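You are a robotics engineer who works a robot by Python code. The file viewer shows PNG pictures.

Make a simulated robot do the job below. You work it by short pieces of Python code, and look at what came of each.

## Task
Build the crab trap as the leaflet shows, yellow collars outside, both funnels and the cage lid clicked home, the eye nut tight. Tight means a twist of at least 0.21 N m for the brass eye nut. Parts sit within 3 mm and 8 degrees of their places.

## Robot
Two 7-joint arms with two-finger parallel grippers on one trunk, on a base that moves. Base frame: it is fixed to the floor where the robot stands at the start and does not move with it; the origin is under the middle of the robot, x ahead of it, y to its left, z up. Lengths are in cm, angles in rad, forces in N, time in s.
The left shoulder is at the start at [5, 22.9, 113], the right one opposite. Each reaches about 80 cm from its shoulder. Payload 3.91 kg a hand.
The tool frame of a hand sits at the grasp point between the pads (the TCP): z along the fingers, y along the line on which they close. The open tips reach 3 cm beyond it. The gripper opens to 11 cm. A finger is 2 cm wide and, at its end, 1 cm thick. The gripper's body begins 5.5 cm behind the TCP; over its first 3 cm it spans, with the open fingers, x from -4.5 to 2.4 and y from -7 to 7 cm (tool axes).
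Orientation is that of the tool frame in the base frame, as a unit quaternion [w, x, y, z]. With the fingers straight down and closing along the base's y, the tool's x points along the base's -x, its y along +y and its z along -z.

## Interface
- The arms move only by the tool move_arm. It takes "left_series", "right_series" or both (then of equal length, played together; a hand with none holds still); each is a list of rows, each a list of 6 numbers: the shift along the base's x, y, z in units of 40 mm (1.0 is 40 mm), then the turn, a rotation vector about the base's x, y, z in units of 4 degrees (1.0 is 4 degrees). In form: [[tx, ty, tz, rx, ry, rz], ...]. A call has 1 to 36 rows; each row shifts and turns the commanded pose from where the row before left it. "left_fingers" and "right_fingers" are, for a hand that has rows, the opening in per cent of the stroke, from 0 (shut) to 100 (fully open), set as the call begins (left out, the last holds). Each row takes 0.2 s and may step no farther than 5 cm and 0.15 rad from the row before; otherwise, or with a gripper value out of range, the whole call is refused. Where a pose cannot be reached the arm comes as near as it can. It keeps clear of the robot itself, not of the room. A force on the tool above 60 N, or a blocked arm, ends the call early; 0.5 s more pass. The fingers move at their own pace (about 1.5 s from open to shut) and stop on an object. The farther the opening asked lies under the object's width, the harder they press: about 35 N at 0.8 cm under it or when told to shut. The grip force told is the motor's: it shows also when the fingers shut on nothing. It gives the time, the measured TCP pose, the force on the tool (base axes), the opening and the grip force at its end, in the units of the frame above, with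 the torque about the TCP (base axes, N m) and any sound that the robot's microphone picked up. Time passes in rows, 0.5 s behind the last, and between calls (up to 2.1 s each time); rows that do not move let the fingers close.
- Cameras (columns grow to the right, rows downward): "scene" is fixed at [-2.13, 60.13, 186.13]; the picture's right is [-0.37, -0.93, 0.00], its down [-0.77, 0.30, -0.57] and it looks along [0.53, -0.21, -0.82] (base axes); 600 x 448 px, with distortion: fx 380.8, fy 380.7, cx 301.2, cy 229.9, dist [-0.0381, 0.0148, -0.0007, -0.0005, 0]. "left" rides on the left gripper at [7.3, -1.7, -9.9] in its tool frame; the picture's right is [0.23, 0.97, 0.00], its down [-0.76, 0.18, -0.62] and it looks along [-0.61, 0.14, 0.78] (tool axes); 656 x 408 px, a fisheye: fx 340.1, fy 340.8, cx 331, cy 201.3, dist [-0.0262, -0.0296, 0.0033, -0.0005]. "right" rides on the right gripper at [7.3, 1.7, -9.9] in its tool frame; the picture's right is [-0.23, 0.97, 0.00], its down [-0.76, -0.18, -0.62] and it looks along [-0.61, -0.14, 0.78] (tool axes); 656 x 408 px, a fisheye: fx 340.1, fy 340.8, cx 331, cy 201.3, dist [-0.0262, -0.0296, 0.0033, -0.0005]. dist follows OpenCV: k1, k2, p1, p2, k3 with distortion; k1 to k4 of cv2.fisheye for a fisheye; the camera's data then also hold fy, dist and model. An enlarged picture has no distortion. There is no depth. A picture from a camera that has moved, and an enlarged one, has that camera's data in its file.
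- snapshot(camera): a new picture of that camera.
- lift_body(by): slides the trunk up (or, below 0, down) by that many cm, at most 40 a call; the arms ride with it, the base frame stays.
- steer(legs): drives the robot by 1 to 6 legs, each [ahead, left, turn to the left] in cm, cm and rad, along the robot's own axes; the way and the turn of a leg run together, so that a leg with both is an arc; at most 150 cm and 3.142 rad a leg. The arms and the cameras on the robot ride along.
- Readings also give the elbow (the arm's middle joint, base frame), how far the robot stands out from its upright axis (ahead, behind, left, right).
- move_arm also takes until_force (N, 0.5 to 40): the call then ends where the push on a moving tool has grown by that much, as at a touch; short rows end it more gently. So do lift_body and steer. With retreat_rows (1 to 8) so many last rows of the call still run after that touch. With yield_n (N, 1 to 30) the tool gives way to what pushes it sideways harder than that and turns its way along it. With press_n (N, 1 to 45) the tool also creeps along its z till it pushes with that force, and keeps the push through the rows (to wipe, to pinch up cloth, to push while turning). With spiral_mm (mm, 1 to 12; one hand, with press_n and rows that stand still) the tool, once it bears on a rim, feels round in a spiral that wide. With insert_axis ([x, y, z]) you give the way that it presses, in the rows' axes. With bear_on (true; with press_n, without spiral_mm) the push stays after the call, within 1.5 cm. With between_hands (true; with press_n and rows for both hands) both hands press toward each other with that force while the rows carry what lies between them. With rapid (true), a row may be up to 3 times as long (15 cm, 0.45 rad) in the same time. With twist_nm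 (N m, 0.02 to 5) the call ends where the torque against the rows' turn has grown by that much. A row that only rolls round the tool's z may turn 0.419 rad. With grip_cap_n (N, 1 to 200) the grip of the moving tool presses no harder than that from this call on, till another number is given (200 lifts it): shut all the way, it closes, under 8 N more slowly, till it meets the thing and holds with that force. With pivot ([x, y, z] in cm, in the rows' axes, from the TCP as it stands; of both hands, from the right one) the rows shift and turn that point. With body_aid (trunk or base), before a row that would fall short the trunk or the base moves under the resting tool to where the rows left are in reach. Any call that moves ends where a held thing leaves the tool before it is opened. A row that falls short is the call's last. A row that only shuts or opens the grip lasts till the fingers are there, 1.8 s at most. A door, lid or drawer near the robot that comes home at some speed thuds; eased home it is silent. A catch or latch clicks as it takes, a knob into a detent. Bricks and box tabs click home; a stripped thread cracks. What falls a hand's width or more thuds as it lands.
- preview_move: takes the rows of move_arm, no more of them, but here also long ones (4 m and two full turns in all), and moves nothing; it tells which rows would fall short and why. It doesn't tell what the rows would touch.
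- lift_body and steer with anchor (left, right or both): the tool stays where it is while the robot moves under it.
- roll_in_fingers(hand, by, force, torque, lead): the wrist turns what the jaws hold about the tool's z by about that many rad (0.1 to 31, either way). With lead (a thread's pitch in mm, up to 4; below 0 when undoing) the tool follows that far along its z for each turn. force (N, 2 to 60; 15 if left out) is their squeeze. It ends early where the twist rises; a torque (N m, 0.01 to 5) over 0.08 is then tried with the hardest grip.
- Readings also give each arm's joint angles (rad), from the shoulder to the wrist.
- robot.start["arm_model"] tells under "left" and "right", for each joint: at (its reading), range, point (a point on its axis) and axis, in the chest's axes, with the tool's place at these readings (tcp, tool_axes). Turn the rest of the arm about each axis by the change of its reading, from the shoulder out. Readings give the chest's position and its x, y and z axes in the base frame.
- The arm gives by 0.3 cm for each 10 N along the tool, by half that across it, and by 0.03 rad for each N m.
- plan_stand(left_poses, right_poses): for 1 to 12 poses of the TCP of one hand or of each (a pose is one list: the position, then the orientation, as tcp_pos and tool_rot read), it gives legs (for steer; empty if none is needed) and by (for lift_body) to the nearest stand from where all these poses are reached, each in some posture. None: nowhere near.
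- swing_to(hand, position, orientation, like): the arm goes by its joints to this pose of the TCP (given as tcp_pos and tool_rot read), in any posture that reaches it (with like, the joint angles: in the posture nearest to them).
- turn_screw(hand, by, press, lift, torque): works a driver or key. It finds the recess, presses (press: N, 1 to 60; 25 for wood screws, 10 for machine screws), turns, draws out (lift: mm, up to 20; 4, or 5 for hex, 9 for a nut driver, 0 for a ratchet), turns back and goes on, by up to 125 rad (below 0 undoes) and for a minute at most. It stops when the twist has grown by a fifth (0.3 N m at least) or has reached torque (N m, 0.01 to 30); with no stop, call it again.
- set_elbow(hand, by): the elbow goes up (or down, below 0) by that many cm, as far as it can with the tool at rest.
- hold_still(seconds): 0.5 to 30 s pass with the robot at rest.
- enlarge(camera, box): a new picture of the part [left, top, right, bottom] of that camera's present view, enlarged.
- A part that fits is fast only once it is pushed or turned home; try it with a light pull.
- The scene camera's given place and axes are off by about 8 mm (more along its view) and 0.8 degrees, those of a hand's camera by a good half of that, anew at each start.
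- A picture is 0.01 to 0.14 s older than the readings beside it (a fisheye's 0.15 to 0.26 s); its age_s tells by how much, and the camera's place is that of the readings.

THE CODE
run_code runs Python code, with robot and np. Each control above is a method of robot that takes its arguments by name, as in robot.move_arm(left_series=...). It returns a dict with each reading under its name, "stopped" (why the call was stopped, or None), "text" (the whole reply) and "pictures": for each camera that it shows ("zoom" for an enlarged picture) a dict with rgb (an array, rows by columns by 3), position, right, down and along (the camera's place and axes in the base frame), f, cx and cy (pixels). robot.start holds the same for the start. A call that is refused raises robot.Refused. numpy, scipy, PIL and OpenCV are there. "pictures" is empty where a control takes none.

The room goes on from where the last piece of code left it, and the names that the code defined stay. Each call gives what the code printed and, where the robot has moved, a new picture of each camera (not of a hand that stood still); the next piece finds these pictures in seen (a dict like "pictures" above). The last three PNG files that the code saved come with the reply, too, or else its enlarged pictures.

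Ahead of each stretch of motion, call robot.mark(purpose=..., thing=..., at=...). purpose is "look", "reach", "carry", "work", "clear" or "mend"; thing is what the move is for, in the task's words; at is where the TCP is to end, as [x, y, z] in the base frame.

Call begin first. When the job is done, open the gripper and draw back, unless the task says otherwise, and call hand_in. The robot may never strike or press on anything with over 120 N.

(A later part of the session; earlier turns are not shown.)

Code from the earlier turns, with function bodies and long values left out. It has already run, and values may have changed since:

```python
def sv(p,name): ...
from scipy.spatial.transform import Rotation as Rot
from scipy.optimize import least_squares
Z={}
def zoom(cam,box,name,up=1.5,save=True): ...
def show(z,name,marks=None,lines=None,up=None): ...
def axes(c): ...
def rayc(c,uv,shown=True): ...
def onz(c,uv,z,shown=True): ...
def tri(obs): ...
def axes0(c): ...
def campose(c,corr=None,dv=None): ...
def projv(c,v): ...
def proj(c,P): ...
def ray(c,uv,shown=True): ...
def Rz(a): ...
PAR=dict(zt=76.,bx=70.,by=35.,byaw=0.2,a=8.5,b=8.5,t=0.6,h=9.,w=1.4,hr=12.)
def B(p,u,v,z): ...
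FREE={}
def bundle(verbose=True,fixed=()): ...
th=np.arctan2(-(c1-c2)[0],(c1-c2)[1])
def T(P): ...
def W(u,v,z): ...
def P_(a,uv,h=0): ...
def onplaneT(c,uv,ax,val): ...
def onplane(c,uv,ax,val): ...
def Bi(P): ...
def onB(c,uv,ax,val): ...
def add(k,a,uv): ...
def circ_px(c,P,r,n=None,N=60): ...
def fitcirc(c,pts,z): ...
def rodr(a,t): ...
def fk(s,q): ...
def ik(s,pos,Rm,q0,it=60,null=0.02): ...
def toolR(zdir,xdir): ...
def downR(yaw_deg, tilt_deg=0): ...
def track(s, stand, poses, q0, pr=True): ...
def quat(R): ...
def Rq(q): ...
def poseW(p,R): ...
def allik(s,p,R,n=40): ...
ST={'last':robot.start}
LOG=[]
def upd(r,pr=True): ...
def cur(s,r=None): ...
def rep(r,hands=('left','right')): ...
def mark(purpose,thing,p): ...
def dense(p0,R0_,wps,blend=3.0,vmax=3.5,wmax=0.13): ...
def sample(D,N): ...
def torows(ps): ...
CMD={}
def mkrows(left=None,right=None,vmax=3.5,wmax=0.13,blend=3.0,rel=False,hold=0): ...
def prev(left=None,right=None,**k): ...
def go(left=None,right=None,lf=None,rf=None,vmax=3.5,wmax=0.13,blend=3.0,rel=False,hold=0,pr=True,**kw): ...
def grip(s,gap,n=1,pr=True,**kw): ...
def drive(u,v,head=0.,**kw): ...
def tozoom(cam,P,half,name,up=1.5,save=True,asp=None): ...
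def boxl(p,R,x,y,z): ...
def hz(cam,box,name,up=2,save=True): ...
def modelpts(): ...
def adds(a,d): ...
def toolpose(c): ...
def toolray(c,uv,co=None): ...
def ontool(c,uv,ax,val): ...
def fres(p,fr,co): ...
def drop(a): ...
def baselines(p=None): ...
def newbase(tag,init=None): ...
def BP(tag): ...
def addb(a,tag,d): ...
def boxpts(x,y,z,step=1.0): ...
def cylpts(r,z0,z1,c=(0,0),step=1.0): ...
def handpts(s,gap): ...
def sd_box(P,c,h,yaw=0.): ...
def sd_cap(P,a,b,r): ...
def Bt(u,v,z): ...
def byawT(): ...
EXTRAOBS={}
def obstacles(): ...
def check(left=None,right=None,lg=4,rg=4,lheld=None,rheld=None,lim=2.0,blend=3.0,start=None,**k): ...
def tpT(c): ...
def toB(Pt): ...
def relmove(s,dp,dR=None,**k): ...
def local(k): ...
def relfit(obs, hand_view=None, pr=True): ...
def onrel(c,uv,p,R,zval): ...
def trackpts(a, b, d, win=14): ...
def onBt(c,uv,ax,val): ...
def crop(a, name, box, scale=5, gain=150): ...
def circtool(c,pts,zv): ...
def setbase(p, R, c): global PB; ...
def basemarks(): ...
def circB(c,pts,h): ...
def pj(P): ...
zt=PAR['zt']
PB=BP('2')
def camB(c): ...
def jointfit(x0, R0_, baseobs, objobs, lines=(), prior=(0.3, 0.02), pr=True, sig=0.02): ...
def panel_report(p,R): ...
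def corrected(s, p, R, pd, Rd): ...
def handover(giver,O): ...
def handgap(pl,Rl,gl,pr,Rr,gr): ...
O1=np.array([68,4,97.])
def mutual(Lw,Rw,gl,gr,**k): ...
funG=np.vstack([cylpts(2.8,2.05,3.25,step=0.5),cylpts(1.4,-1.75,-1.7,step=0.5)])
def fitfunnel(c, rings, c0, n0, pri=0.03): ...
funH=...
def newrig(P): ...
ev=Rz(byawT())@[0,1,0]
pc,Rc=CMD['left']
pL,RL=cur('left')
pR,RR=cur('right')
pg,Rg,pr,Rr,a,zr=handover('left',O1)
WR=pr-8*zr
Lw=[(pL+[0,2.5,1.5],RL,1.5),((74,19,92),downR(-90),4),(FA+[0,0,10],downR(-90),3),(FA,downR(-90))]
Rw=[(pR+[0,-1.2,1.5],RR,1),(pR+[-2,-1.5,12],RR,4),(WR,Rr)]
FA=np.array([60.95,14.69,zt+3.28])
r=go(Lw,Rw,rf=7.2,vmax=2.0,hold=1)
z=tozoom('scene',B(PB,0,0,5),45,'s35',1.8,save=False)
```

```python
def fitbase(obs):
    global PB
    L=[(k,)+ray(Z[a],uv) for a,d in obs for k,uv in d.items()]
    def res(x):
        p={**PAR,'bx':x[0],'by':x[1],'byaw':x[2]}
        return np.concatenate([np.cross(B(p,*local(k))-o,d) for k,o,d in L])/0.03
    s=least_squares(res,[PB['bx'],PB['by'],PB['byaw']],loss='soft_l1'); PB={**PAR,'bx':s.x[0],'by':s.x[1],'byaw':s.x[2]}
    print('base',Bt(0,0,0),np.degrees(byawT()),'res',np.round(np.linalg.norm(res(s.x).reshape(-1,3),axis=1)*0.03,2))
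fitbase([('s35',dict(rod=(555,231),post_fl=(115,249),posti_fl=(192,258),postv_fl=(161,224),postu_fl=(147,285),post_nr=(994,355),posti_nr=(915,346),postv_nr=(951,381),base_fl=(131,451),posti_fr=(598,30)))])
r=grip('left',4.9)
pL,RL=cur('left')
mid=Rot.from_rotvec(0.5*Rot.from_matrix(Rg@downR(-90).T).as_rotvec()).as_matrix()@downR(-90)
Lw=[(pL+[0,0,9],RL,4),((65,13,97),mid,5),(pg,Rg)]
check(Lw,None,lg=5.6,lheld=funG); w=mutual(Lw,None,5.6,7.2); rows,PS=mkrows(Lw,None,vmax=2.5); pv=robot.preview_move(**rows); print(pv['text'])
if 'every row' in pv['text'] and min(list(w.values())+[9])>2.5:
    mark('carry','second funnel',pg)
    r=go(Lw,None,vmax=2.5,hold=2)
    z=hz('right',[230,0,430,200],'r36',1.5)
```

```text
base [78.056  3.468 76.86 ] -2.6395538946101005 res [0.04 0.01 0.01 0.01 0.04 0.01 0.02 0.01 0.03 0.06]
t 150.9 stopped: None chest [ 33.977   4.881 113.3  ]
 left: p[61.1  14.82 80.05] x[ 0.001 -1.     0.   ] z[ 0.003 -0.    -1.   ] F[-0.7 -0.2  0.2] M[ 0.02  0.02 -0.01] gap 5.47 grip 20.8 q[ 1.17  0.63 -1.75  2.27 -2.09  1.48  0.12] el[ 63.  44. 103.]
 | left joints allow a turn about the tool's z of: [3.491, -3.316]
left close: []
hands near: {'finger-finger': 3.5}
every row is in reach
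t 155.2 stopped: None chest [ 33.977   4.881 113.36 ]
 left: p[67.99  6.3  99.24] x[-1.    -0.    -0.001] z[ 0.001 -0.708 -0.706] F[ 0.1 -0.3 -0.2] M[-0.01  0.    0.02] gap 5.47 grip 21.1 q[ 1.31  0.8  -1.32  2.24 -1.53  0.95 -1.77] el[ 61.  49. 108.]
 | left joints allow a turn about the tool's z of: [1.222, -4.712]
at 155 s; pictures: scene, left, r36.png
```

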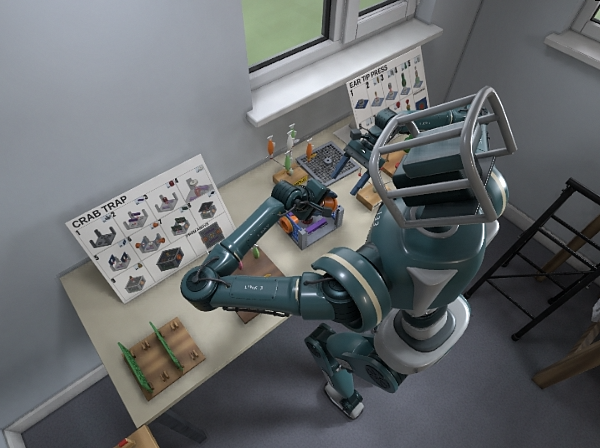

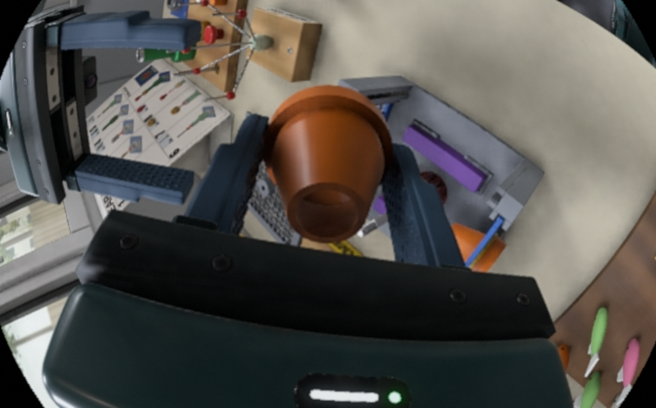

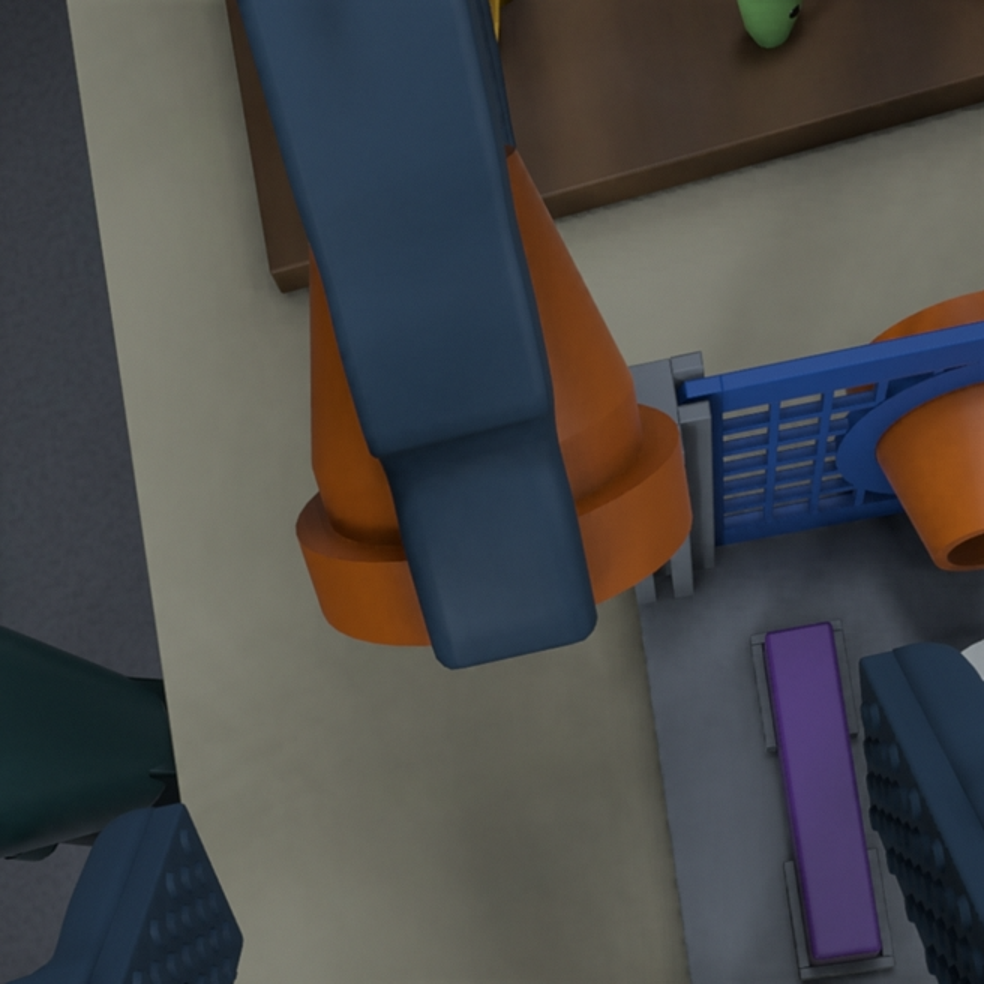

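```python
pR,RR=cur('right'); pL,RL=cur('left')
c0=RR.T@(pL+RL@[0.1,0,3.2]-pR); n0=RR.T@(-RL[:,2]); print('by readings',c0,n0)
cf,nf=fitfunnel(Z['r36'],[(1.25,2.77,[(296,528),(312,500),(340,557),(405,561),(580,515),(650,476),(681,432),(660,411)]),(0,2.77,[(322,612),(360,639),(428,645),(598,603),(660,570),(692,520)])],c0,n0); print(cf,nf)
cm=np.array([cf[0],0.5*(cf[1]+c0[1]),0.5*(cf[2]+c0[2])])
pc,Rc=CMD['right']; pt=pc+Rc@[cm[0]-0.05,cm[1],cm[2]-1.85]
mark('reach','second funnel',pt)
r=go(right=[(pt,Rc)],vmax=1.3,rel=True,hold=1)
z=hz('right',[230,20,430,220],'r37',1.5)
```

```text
by readings [0.244 0.029 9.816] [ 1.    -0.002 -0.003]
res [0.01 0.02 0.01 0.04 0.01 0.01 0.03 0.   0.03 0.02 0.03 0.04 0.   0.  ]
[ 0.295 -0.182  9.749] [1.    0.001 0.008]
t 157.3 stopped: None chest [ 33.977   4.881 113.36 ]
 right: p[67.89  2.92 98.35] x[0.001 0.709 0.705] z[-0.001  0.705 -0.709] F[ 0.6 -0.4  0.1] M[-0.01  0.01 -0.02] gap 7.23 grip 0.1 q[ 1.34  0.83 -1.38  2.25 -1.53  0.92 -0.21] el[ 61. -39. 109.]
 | right joints allow a turn about the tool's z of: [3.142, -2.793]
at 157 s; pictures: scene, right, r37.png
```

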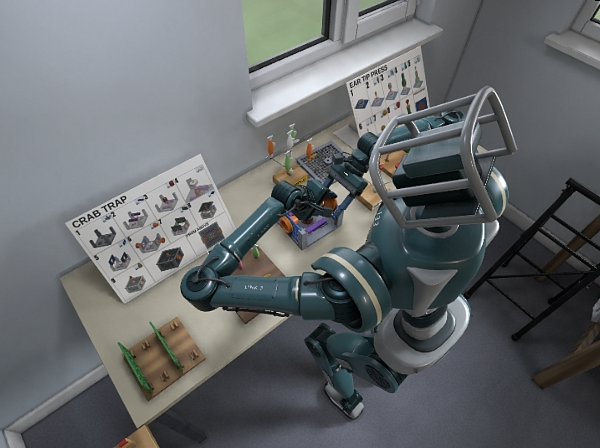

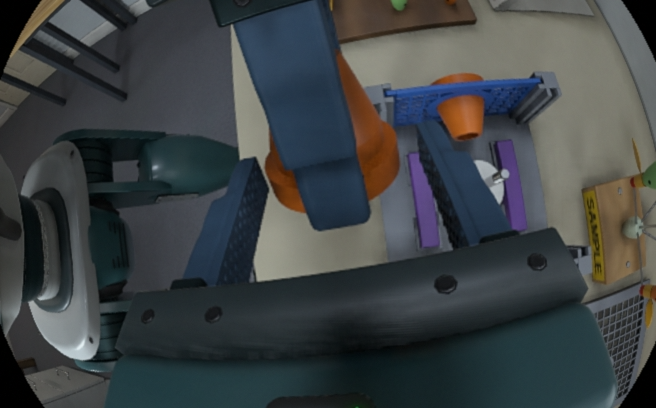

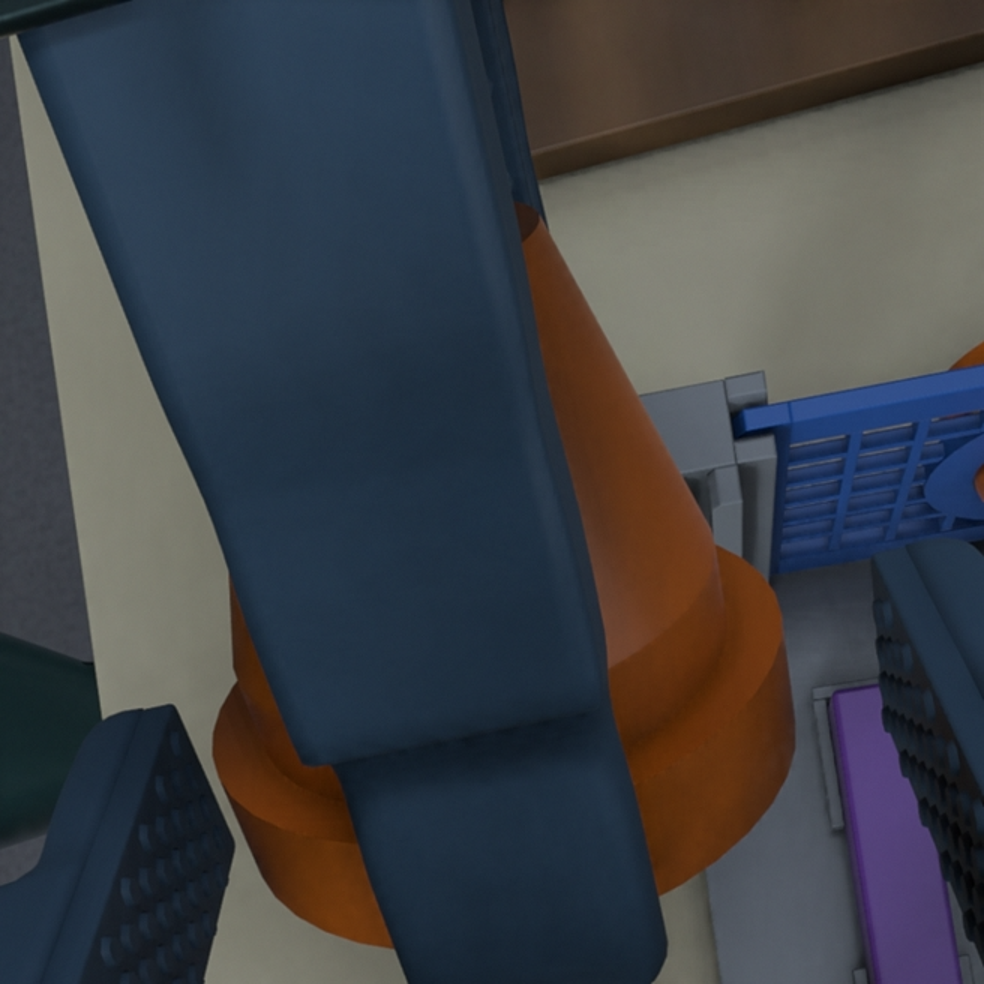

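```python
cf,nf=fitfunnel(Z['r37'],[(1.25,2.77,[(213,745),(238,683),(250,812),(355,842),(640,790),(730,725),(783,625),(750,564)]),(0,2.77,[(270,890),(330,932),(390,947),(662,893),(750,828),(795,730)])],np.array([0,0,1.85]),[1,0,0]); print(cf,nf)
```

```text
res [0.01 0.03 0.03 0.01 0.05 0.02 0.01 0.01 0.02 0.02 0.03 0.06 0.05 0.01]
[ 0.011 -0.134  1.969] [ 1.     0.003 -0.004]
at 157 s; pictures: none, as the robot has not moved
```

```python
r=grip('right',0); print(T(r['left_ft_force']))
mark('clear','second funnel',cur('left')[0]+7*a)
r=grip('left',6.8,pr=False)
pL,RL=cur('left')
r=go([(pL+7*a,RL)],None,vmax=2.5); rep(r,('right',))
by=np.degrees(byawT()); ev=Rz(byawT())@[0,1,0]; HZ=5.05
BK=downR(by-90,-24); PBK=Bt(0,9.72+0.25,HZ+0.1)-BK@[0.97,0,3]; RI=downR(by+90); PRE=Bt(0,-(8.47+5.0+0.7),HZ+1.95)
Lw=[((74,17,101),downR(-120,-30),4),(PBK+[0,1.5,6],BK,3),(PBK+0.9*ev,BK,0.6),(PBK,BK)]
Rw=[((73,-8,97),downR(90,-20),5),(PRE+[0,-0.3,7],RI,3),(PRE,RI)]
check(Lw,Rw,4.1,5.5,None,funH,lim=2.5); print(handgap(PBK,BK,4.1,Bt(0,-9.5,HZ+1.9),RI,5.5)); w=mutual(Lw,Rw,6.8,5.5,vmax=1.8); prev(Lw,Rw,vmax=1.8)
```

```text
t 158.4 stopped: None chest [ 33.977   4.881 113.36 ]
 right: p[67.77  2.92 98.39] x[0.001 0.709 0.705] z[-0.005  0.705 -0.709] F[-2.2  1.4 -0.4] M[ 0.02 -0.02 -0.04] gap 5.49 grip 34.7 q[ 1.34  0.83 -1.37  2.25 -1.52  0.92 -0.22] el[ 61. -39. 109.]
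 | right joints allow a turn about the tool's z of: [3.142, -2.793]
[ 2.112 -0.624  0.7  ]
t 160.6 stopped: None chest [ 33.99    4.887 113.26 ]
 left: p[ 67.88  11.32 104.16] x[-1.    -0.005 -0.001] z[ 0.004 -0.709 -0.706] F[ 0.6 -0.2  0.3] M[ 0.02 -0.03 -0.01] gap 6.75 grip 0.0 q[ 1.4   0.97 -1.21  2.27 -1.28  1.04 -1.88] el[ 58.  53. 111.]
 | left joints allow a turn about the tool's z of: [1.047, -5.76]
t 160.6 stopped: None chest [ 33.99    4.887 113.26 ]
 right: p[67.95  2.9  98.41] x[0.001 0.709 0.705] z[-0.005  0.705 -0.709] F[-0.6  0.2  0.5] M[ 0.01 -0.01 -0.02] gap 5.49 grip 34.9 q[ 1.34  0.83 -1.37  2.25 -1.52  0.92 -0.22] el[ 61. -40. 109.]
 | left joints allow a turn about the tool's z of: [1.047, -5.76]
left close: [('pL', 1.8, 'finger', [79, 16, 84]), ('fL', -0.5, 'finger', [79, 16, 84])]
right close: [('pR', 1.0, 'held', [77, -11, 84])]
{}
hands near: {}
rows 21 preview: every row is in reach
at 161 s; pictures: scene, right, left
```

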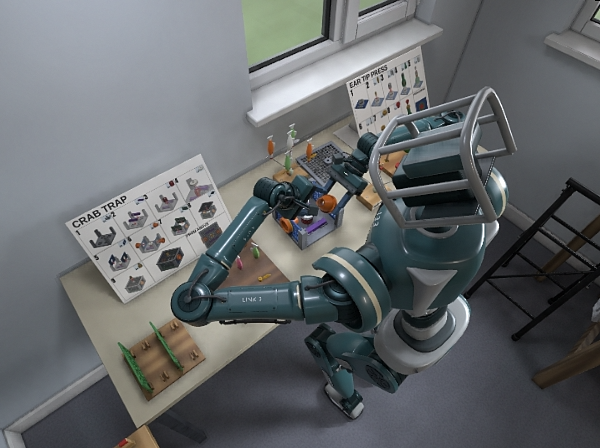

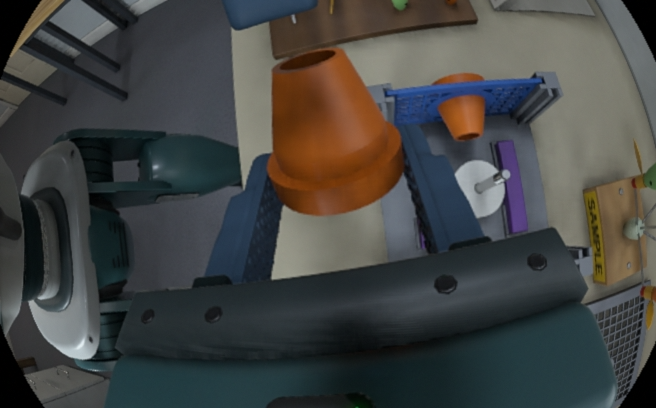

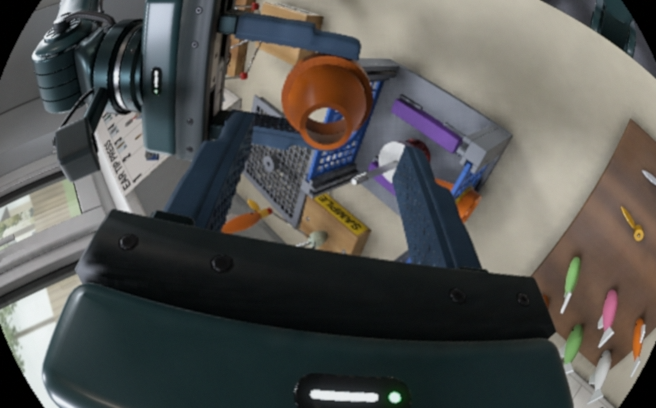

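```python
mark('carry','second funnel',Bt(0,-9.7,7.0))
r=go(Lw,Rw,lf=4.1,vmax=1.8,hold=2)
z=hz('right',[230,0,440,210],'r38',1.7)
z=hz('left',[240,80,440,200],'l38',1.2)
```

```text
t 165.5 stopped: None chest [ 33.934   4.97  113.41 ]
 left: p[78.74 15.43 84.4 ] x[-0.048 -0.911  0.411] z[-0.021 -0.41  -0.912] F[-0.7  0.8  0. ] M[-0.01  0.   -0.01] gap 4.09 grip 0.1 q[ 1.32  0.75 -1.61  1.76 -1.53  1.06 -0.69] el[ 62.  48. 108.]
 right: p[ 77.35 -10.67  83.76] x[0.044 0.999 0.002] z[ 0.006  0.002 -1.   ] F[1.2 0.  0.2] M[-0.02  0.02 -0.02] gap 5.49 grip 34.1 q[ 1.38  0.71 -1.67  1.83 -1.78  1.39 -0.38] el[ 63. -37. 109.]
 | left joints allow a turn about the tool's z of: [2.269, -3.665] / right joints allow a turn about the tool's z of: [3.491, -2.618]
at 166 s; pictures: scene, right, left, r38.png, l38.png
```

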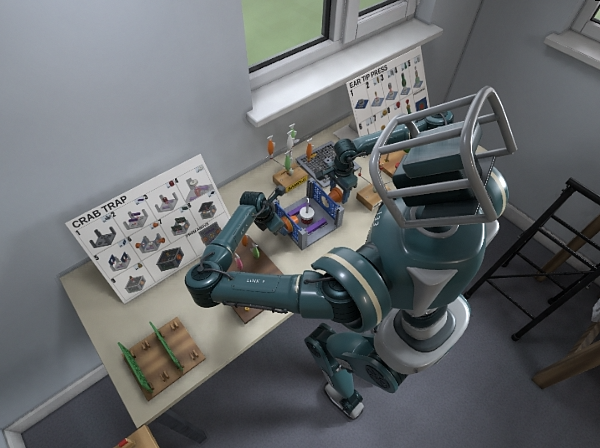

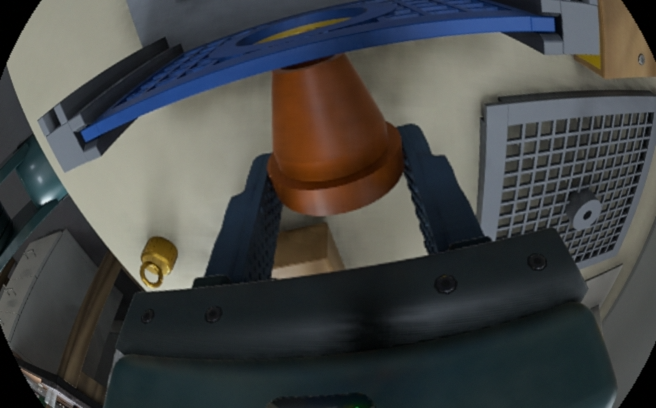

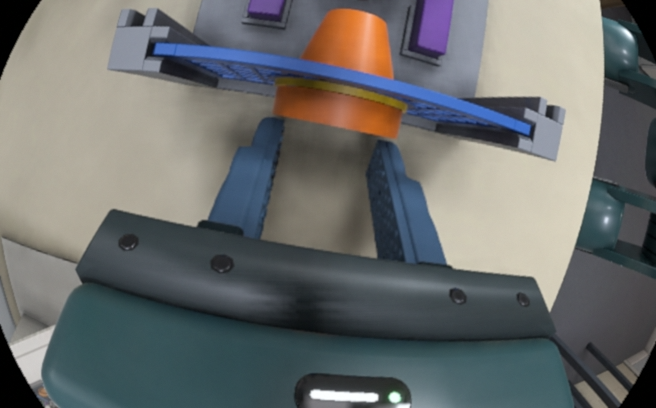

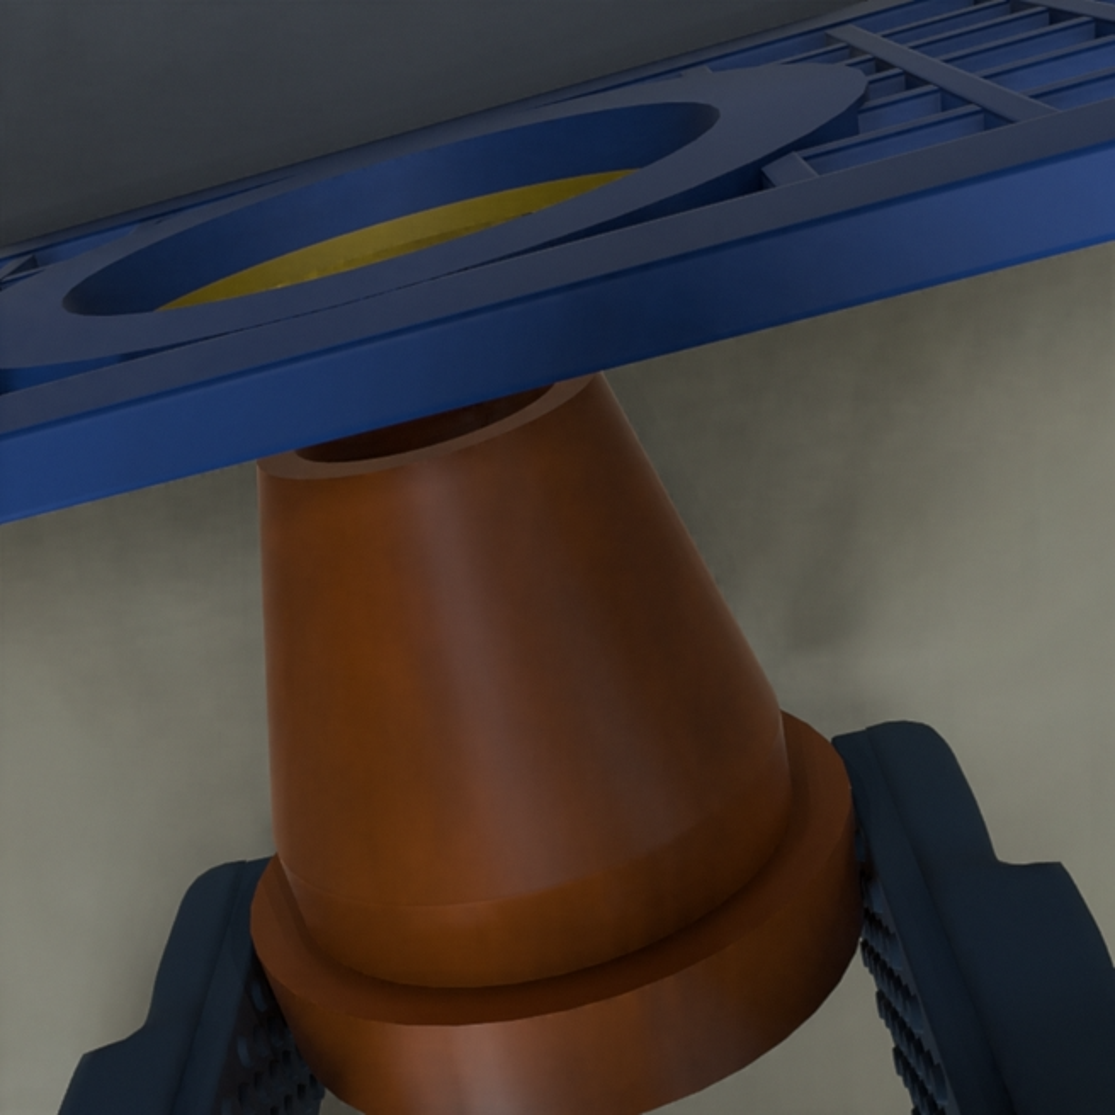

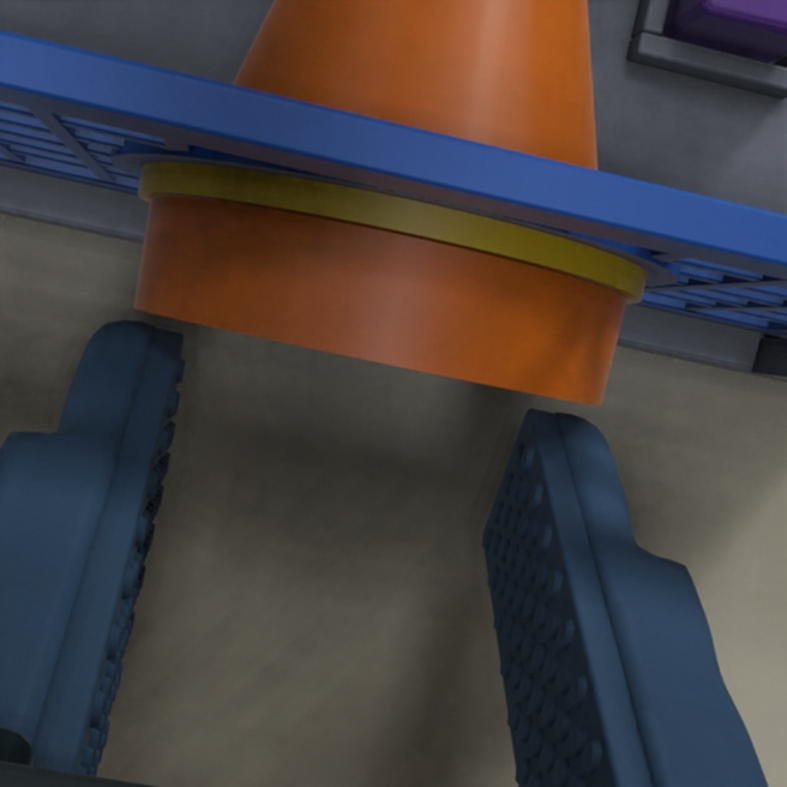

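```python
c=Z['r38']
cf,nf=fitfunnel(c,[(1.25,2.77,[(251,922),(270,866),(300,1000),(430,1025),(600,995),(750,920),(835,840),(850,790),(815,730)]),(0,2.77,[(310,1075),(360,1110),(660,1107),(780,1040),(855,945)]),(5.0,1.35,[(257,463),(320,479),(430,458),(540,417),(595,380)])],cf,nf); print('funnel',cf,nf)
hp=[(62,303),(100,317),(250,294),(450,240),(640,168),(719,117),(680,102),(500,131),(300,188),(130,252)]
op=[(866,82),(820,62),(700,205),(100,356),(780,148)]
op=[(866,82),(820,62),(100,356),(780,148)]
ch_,nh=fitfunnel(c,[(0,2.37,hp),(0,3.35,op)],np.array([6.4,0,1.95]),[1,0,0],pri=0.01); print('hole',ch_,nh)
pt,Rt=tpT(c); pB=toB(pt); RB=Rz(-byawT())@Rt; print('tool in base',pB,RB[:,0],'funnel neck in base',pB+RB@(cf+1.6*nf),'hole',pB+RB@ch_)
```

```text
res [0.   0.03 0.06 0.04 0.   0.03 0.01 0.03 0.   0.03 0.01 0.   0.02 0.02 0.01 0.   0.01 0.   0.02]
funnel [0.025 0.01  1.835] [ 1.    -0.008  0.008]
res [0.   0.01 0.   0.01 0.01 0.01 0.   0.01 0.01 0.01 0.01 0.01 0.01 0.  ]
hole [6.439 0.076 1.869] [ 1.    -0.001  0.003]
tool in base [ -0.01  -14.175   6.953] [-0.001  1.     0.001] funnel neck in base [ -0.004 -12.548   5.107] hole [ 0.069 -7.734  5.091]
at 166 s; pictures: none, as the robot has not moved
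```

```python
def steps(s,dps,**kw):
    rows=[[float(x) for x in np.r_[Rz(th)@np.asarray(d,float)/4,0,0,0]] for d in dps]
    r=robot.move_arm(**{s+'_series':rows},**kw); upd(r,False)
    CMD[s]=cur(s) if r['stopped'] else (CMD[s][0]+np.sum(dps,0),CMD[s][1]); rep(r); return r
eu=Rz(byawT())@[1,0,0]
mark('work','second funnel',Bt(0,-9.7,7.0))
dps=[0.25*ev+0.035*eu,0.45*ev+0.035*eu]+[0.48*ev]*6+[0.3*ev]+[0.15*ev]*12
print(np.sum(dps,0))
r=steps('right',dps,until_force=28)
z=hz('right',[230,20,430,220],'r39',1.4)
```

```text
[0.332 5.671 0.   ]
t 170.0 stopped: None chest [ 33.917   4.86  113.24 ]
 left: p[78.78 15.69 84.68] x[-0.046 -0.913  0.406] z[-0.019 -0.405 -0.914] F[-0.4  6.2 -0.2] M[0.15 0.   0.08] gap 4.09 grip 0.1 q[ 1.32  0.75 -1.61  1.76 -1.53  1.06 -0.69] el[ 62.  48. 107.]
 right: p[77.64 -5.84 83.95] x[ 0.049  0.999 -0.013] z[ 0.002 -0.013 -1.   ] F[ -1.8 -17.9   6.4] M[-0.17  0.04  0.07] gap 5.49 grip 35.0 q[ 1.4   0.56 -1.68  1.76 -1.76  1.41 -0.29] el[ 66. -33. 108.]
 | right joints allow a turn about the tool's z of: [3.316, -2.618] / heard: snap
at 170 s; pictures: scene, right, r39.png
```

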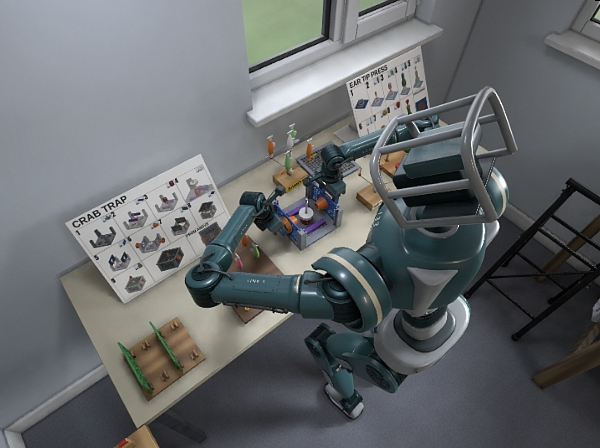

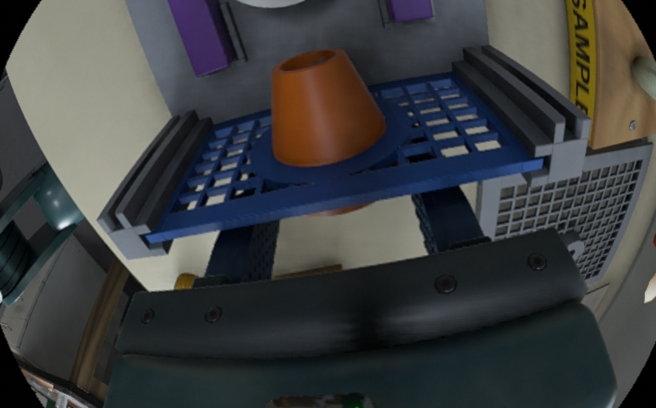

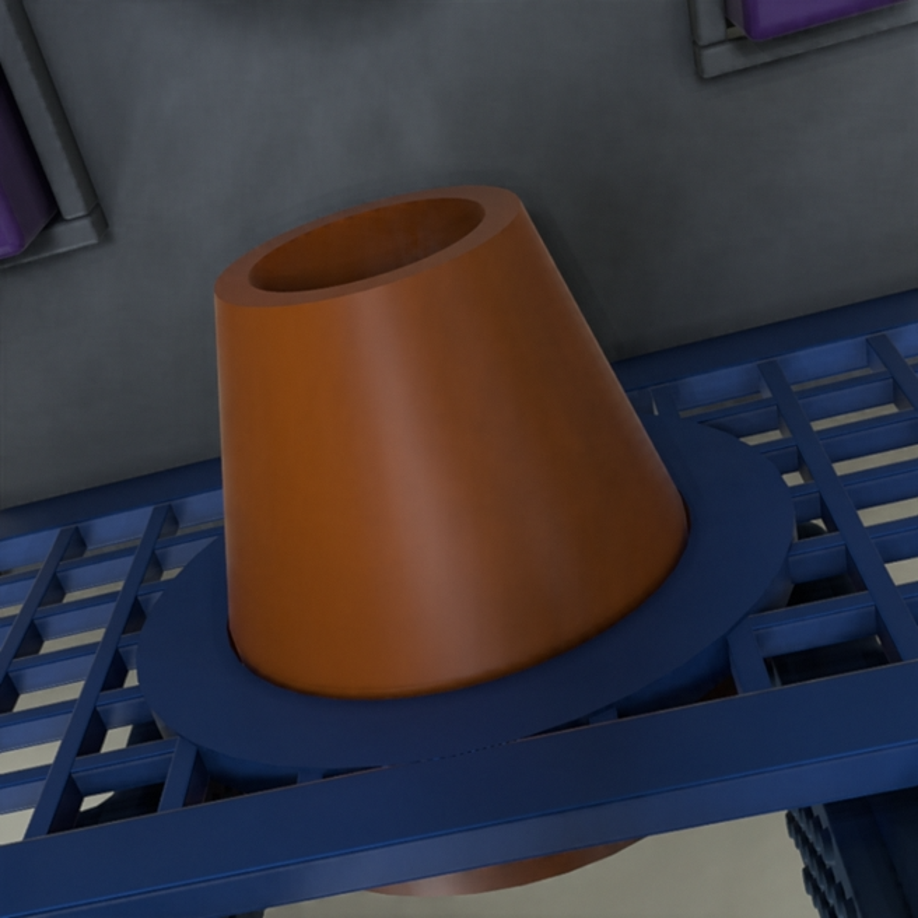

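```python
pc,Rc=CMD['right']; pl,Rl=CMD['left']
r=go(left=[(pl+0.9*ev,Rl)],right=[(pc-1.12*ev+[0,0,0.06],Rc)],vmax=0.3,rel=True,hold=2)
z=hz('right',[230,20,430,220],'r40',1.4,save=False)
print(trackpts('r39','r40',{'tip':(370,245),'grid1':(185,760),'grid2':(745,650),'fence':(705,60)}))
z=tozoom('scene',B(PB,0,0,5),45,'s40',1.6,save=False); show(z,'s40',marks=basemarks())
```

```text
t 171.7 stopped: None chest [ 34.053   4.887 113.45 ]
 left: p[78.73 16.33 84.46] x[-0.052 -0.91   0.412] z[-0.023 -0.411 -0.911] F[ 0.3 -0.7  0.2] M[-0.02 -0.   -0.01] gap 4.09 grip 0.1 q[ 1.32  0.77 -1.6   1.76 -1.52  1.07 -0.71] el[ 62.  48. 107.]
 right: p[77.67 -6.22 83.93] x[0.046 0.999 0.004] z[ 0.005  0.003 -1.   ] F[ 0.  -0.2  0.9] M[ 0.01 -0.01  0.01] gap 5.49 grip 34.9 q[ 1.39  0.58 -1.68  1.78 -1.76  1.4  -0.3 ] el[ 66. -33. 109.]
 | left joints allow a turn about the tool's z of: [2.269, -3.665] / right joints allow a turn about the tool's z of: [3.316, -2.618] / heard: pop
{'tip': (np.float32(358.8), np.float32(230.7)), 'grid1': (np.float32(171.9), np.float32(735.3)), 'grid2': (np.float32(744.5), np.float32(624.1)), 'fence': (np.float32(705.1), np.float32(27.1))}
at 172 s; pictures: scene, right, left, s40.png
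```

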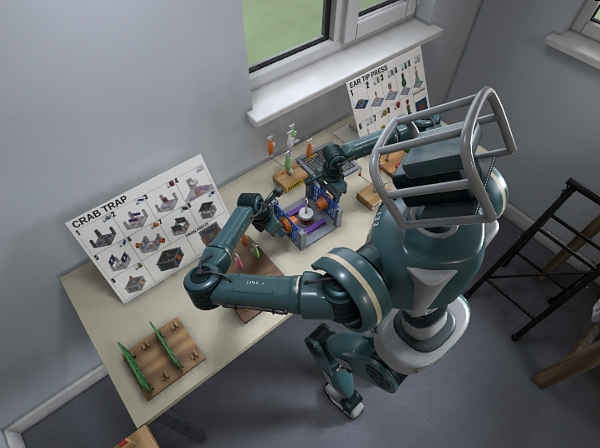

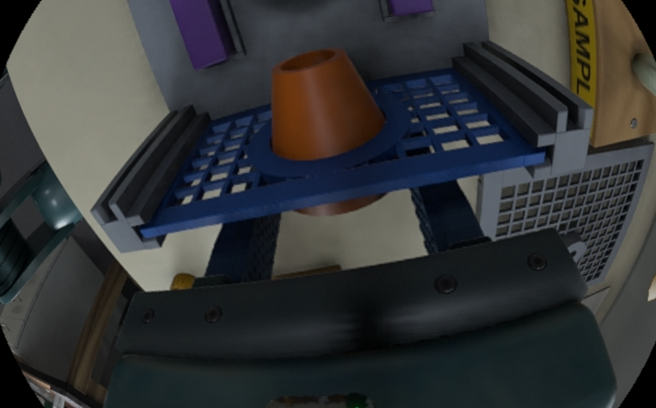

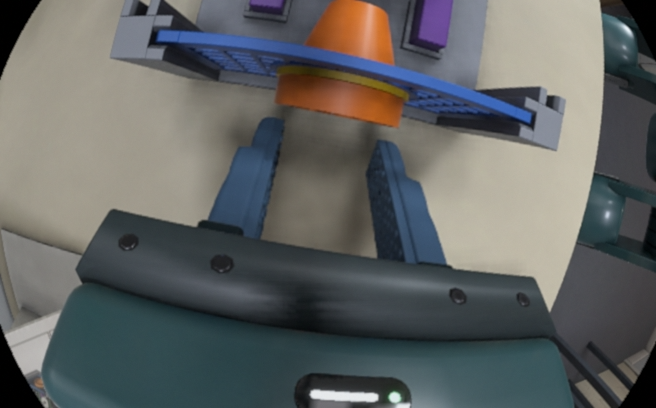

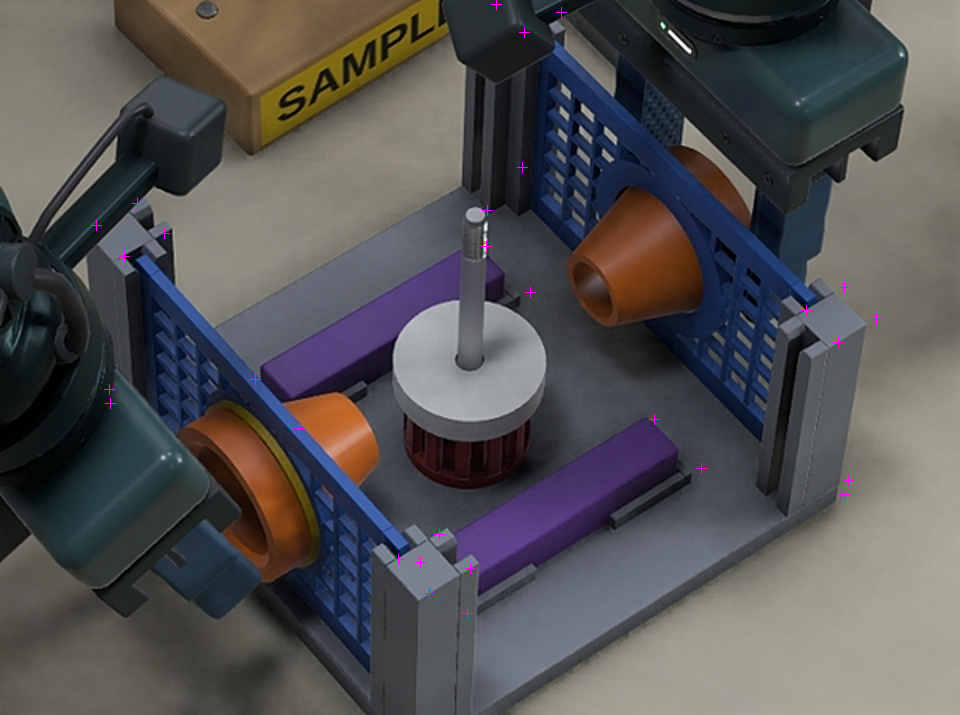

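```python
import inspect
print(ev,eu,PB)
print(cur('left')[0],cur('right')[0],CMD['left'][0],CMD['right'][0])
print(ST['last']['text'])
z=tozoom('scene',B(PB,0,0,5),48,'s41',up=2,save=True)
```

```text
[0.046 0.999 0.   ] [ 0.999 -0.046  0.   ] {'zt': np.float64(76.86013434742134), 'bx': np.float64(72.64379623514203), 'by': np.float64(28.770068566399647), 'byaw': np.float64(0.2866170449999359), 'a': np.float64(8.775768113552198), 'b': np.float64(8.7788894007789), 't': np.float64(0.8111669491866582), 'h': np.float64(9.437868774617707), 'w': np.float64(1.5509544052135447), 'hr': np.float64(12.470831389844985), 'fo': np.float64(5.8309873649130655), 'fi': np.float64(3.3451267028181397), 'fv': np.float64(4.853744658786802), 'fh': np.float64(1.400742859664621), 'xf': np.float64(0.9776350131518683), 'zf': np.float64(3.0187319821494545), 'gf': np.float64(0.08026705075853485), 'bx1': np.float64(72.54989880550355), 'by1': np.float64(29.073801164929172), 'byaw1': np.float64(0.2909785270647848), 'bx2': np.float64(72.57782149191804), 'by2': np.float64(29.02865386361587), 'byaw2': np.float64(0.2879741031017917)}
[78.731 16.333 84.46 ] [77.669 -6.216 83.93 ] [78.654 16.431 84.356] [77.684 -6.135 83.92 ]
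clock: 171.7
left_tcp_pos: [69.08, 41.15, 84.46]
left_tool_rot: [0.127, 0.78, -0.59, 0.168]
left_ft_force: [0.5, -0.6, 0.2]
left_mean force: [0.24, -0.24, -0.34]
left_moment: [-0.02, -0.01, -0.01]
left_finger_gap: 4.09
left_gripper_force: 0.1
left_joint angles: [1.316, 0.771, -1.6, 1.759, -1.517, 1.066, -0.71]
left_elbow: [42.63, 65.59, 107.3]
right_tcp_pos: [75.44, 19.49, 83.93]
right_tool_rot: [0.0, 0.599, 0.801, 0.003]
right_ft_force: [0.1, -0.2, 0.9]
right_mean force: [0.1, -0.25, 1.08]
right_moment: [0.01, -0.01, 0.01]
right_finger_gap: 5.49
right_gripper_force: 34.9
right_joint angles: [1.393, 0.581, -1.679, 1.777, -1.765, 1.396, -0.302]
right_elbow: [72.73, -9.92, 108.54]
left joints allow a turn about the tool's z of: [2.269, -3.665]
right joints allow a turn about the tool's z of: [3.316, -2.618]
trunk travel left (down, up): [-35.4, 14.9]
robot x, y, heading: [30.65, 15.31, 0.333]
stands out: [50.7, 29.5, 49.3, 44.3]
chest position: [30.59, 15.74, 113.45]
chest axes: [[0.9444, 0.3288, 0.0001], [-0.3288, 0.9444, -0.0001], [-0.0001, 0.0001, 1.0]]
heard: pop
at 172 s; pictures: s41.png
```

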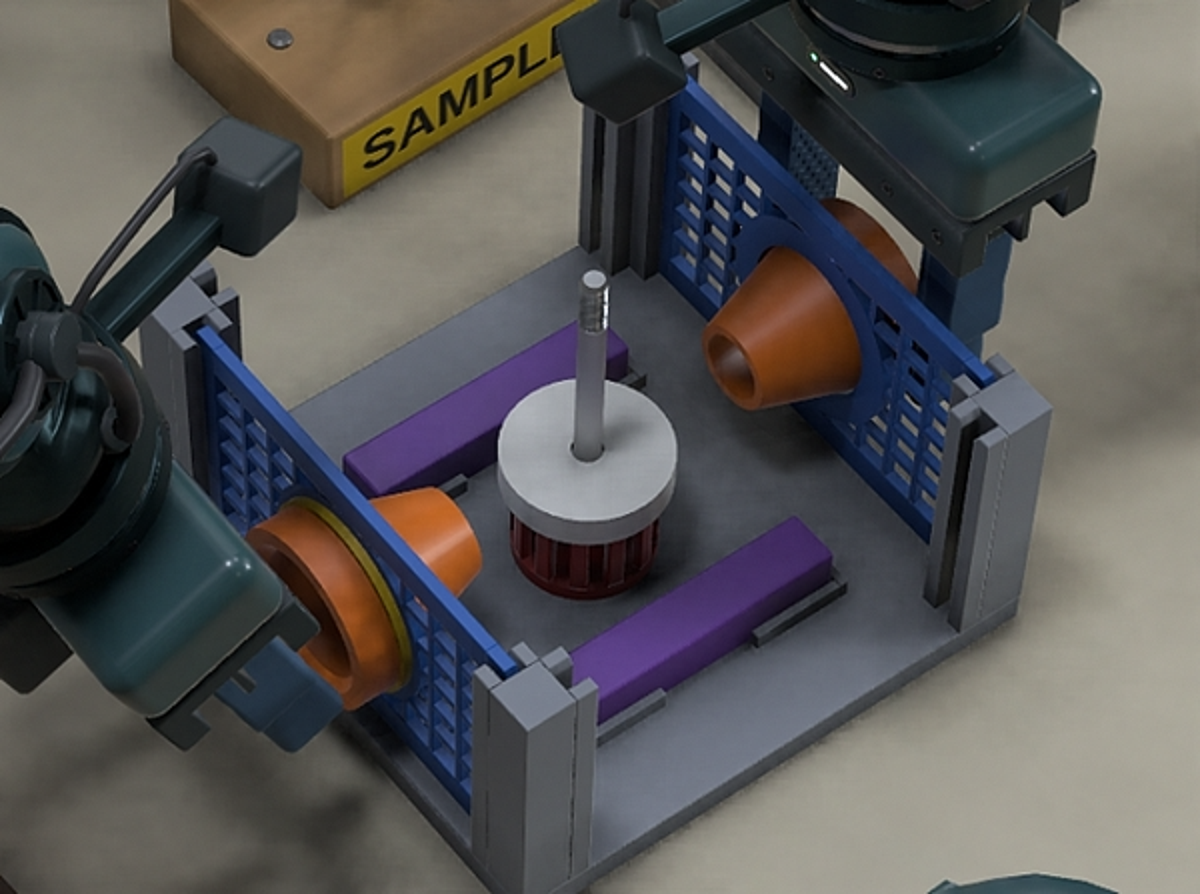

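```python
for r in LOG[-9:]:
    try:
        print(r['clock'], 'L',T(np.array(r['left_tcp_pos'])).round(2), np.round(r.get('left_mean force',r['left_ft_force']),1), 'R',T(np.array(r['right_tcp_pos'])).round(2), np.round(r.get('right_mean force',r['right_ft_force']),1), r.get('heard'), r['stopped'])
    except Exception as e:
        print(type(r),e, r if not isinstance(r,dict) else list(r.keys()))
zr=hz('right',[130,0,530,300],'r41',up=2,save=True)
zl=hz('left',[130,0,530,300],'l41',up=2,save=True)
```

```text
150.9 L [61.1  14.82 80.05] [-0.   0.1  0.1] R [ 67.86  -3.04 103.78] [0.1 0.1 0. ] None None
155.2 L [67.99  6.3  99.24] [-0.3  0.6 -0.6] R [ 67.86  -3.05 103.78] [ 0.6 -0.  -0.6] None None
157.3 L [67.99  6.31 99.23] [ 0.6  0.7 -0.2] R [67.89  2.92 98.35] [ 0.7 -0.2  0.1] None None
158.4 L [67.93  6.39 99.24] [ 1.5  0.1 -0.3] R [67.77  2.92 98.39] [-1.6  0.2  0. ] None None
159.2 L [67.9   6.4  99.23] [ 1.  -0.2 -0.3] R [67.98  2.89 98.4 ] [-1.2  0.3  0.4] None None
160.6 L [ 67.88  11.32 104.16] [0.6 0.  0.3] R [67.95  2.9  98.41] [-0.6  0.   0.5] None None
165.5 L [78.74 15.43 84.4 ] [ 0.3 -0.1 -0.4] R [ 77.35 -10.67  83.76] [ 0.   0.  -0.3] None None
170.0 L [78.78 15.69 84.68] [-2.4  5.7 -0.2] R [77.64 -5.84 83.95] [  4.1 -17.5   6.4] snap None
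171.7 L [78.73 16.33 84.46] [ 0.2 -0.2 -0.3] R [77.67 -6.22 83.93] [ 0.1 -0.2  1.1] pop None
at 172 s; pictures: r41.png, l41.png
```

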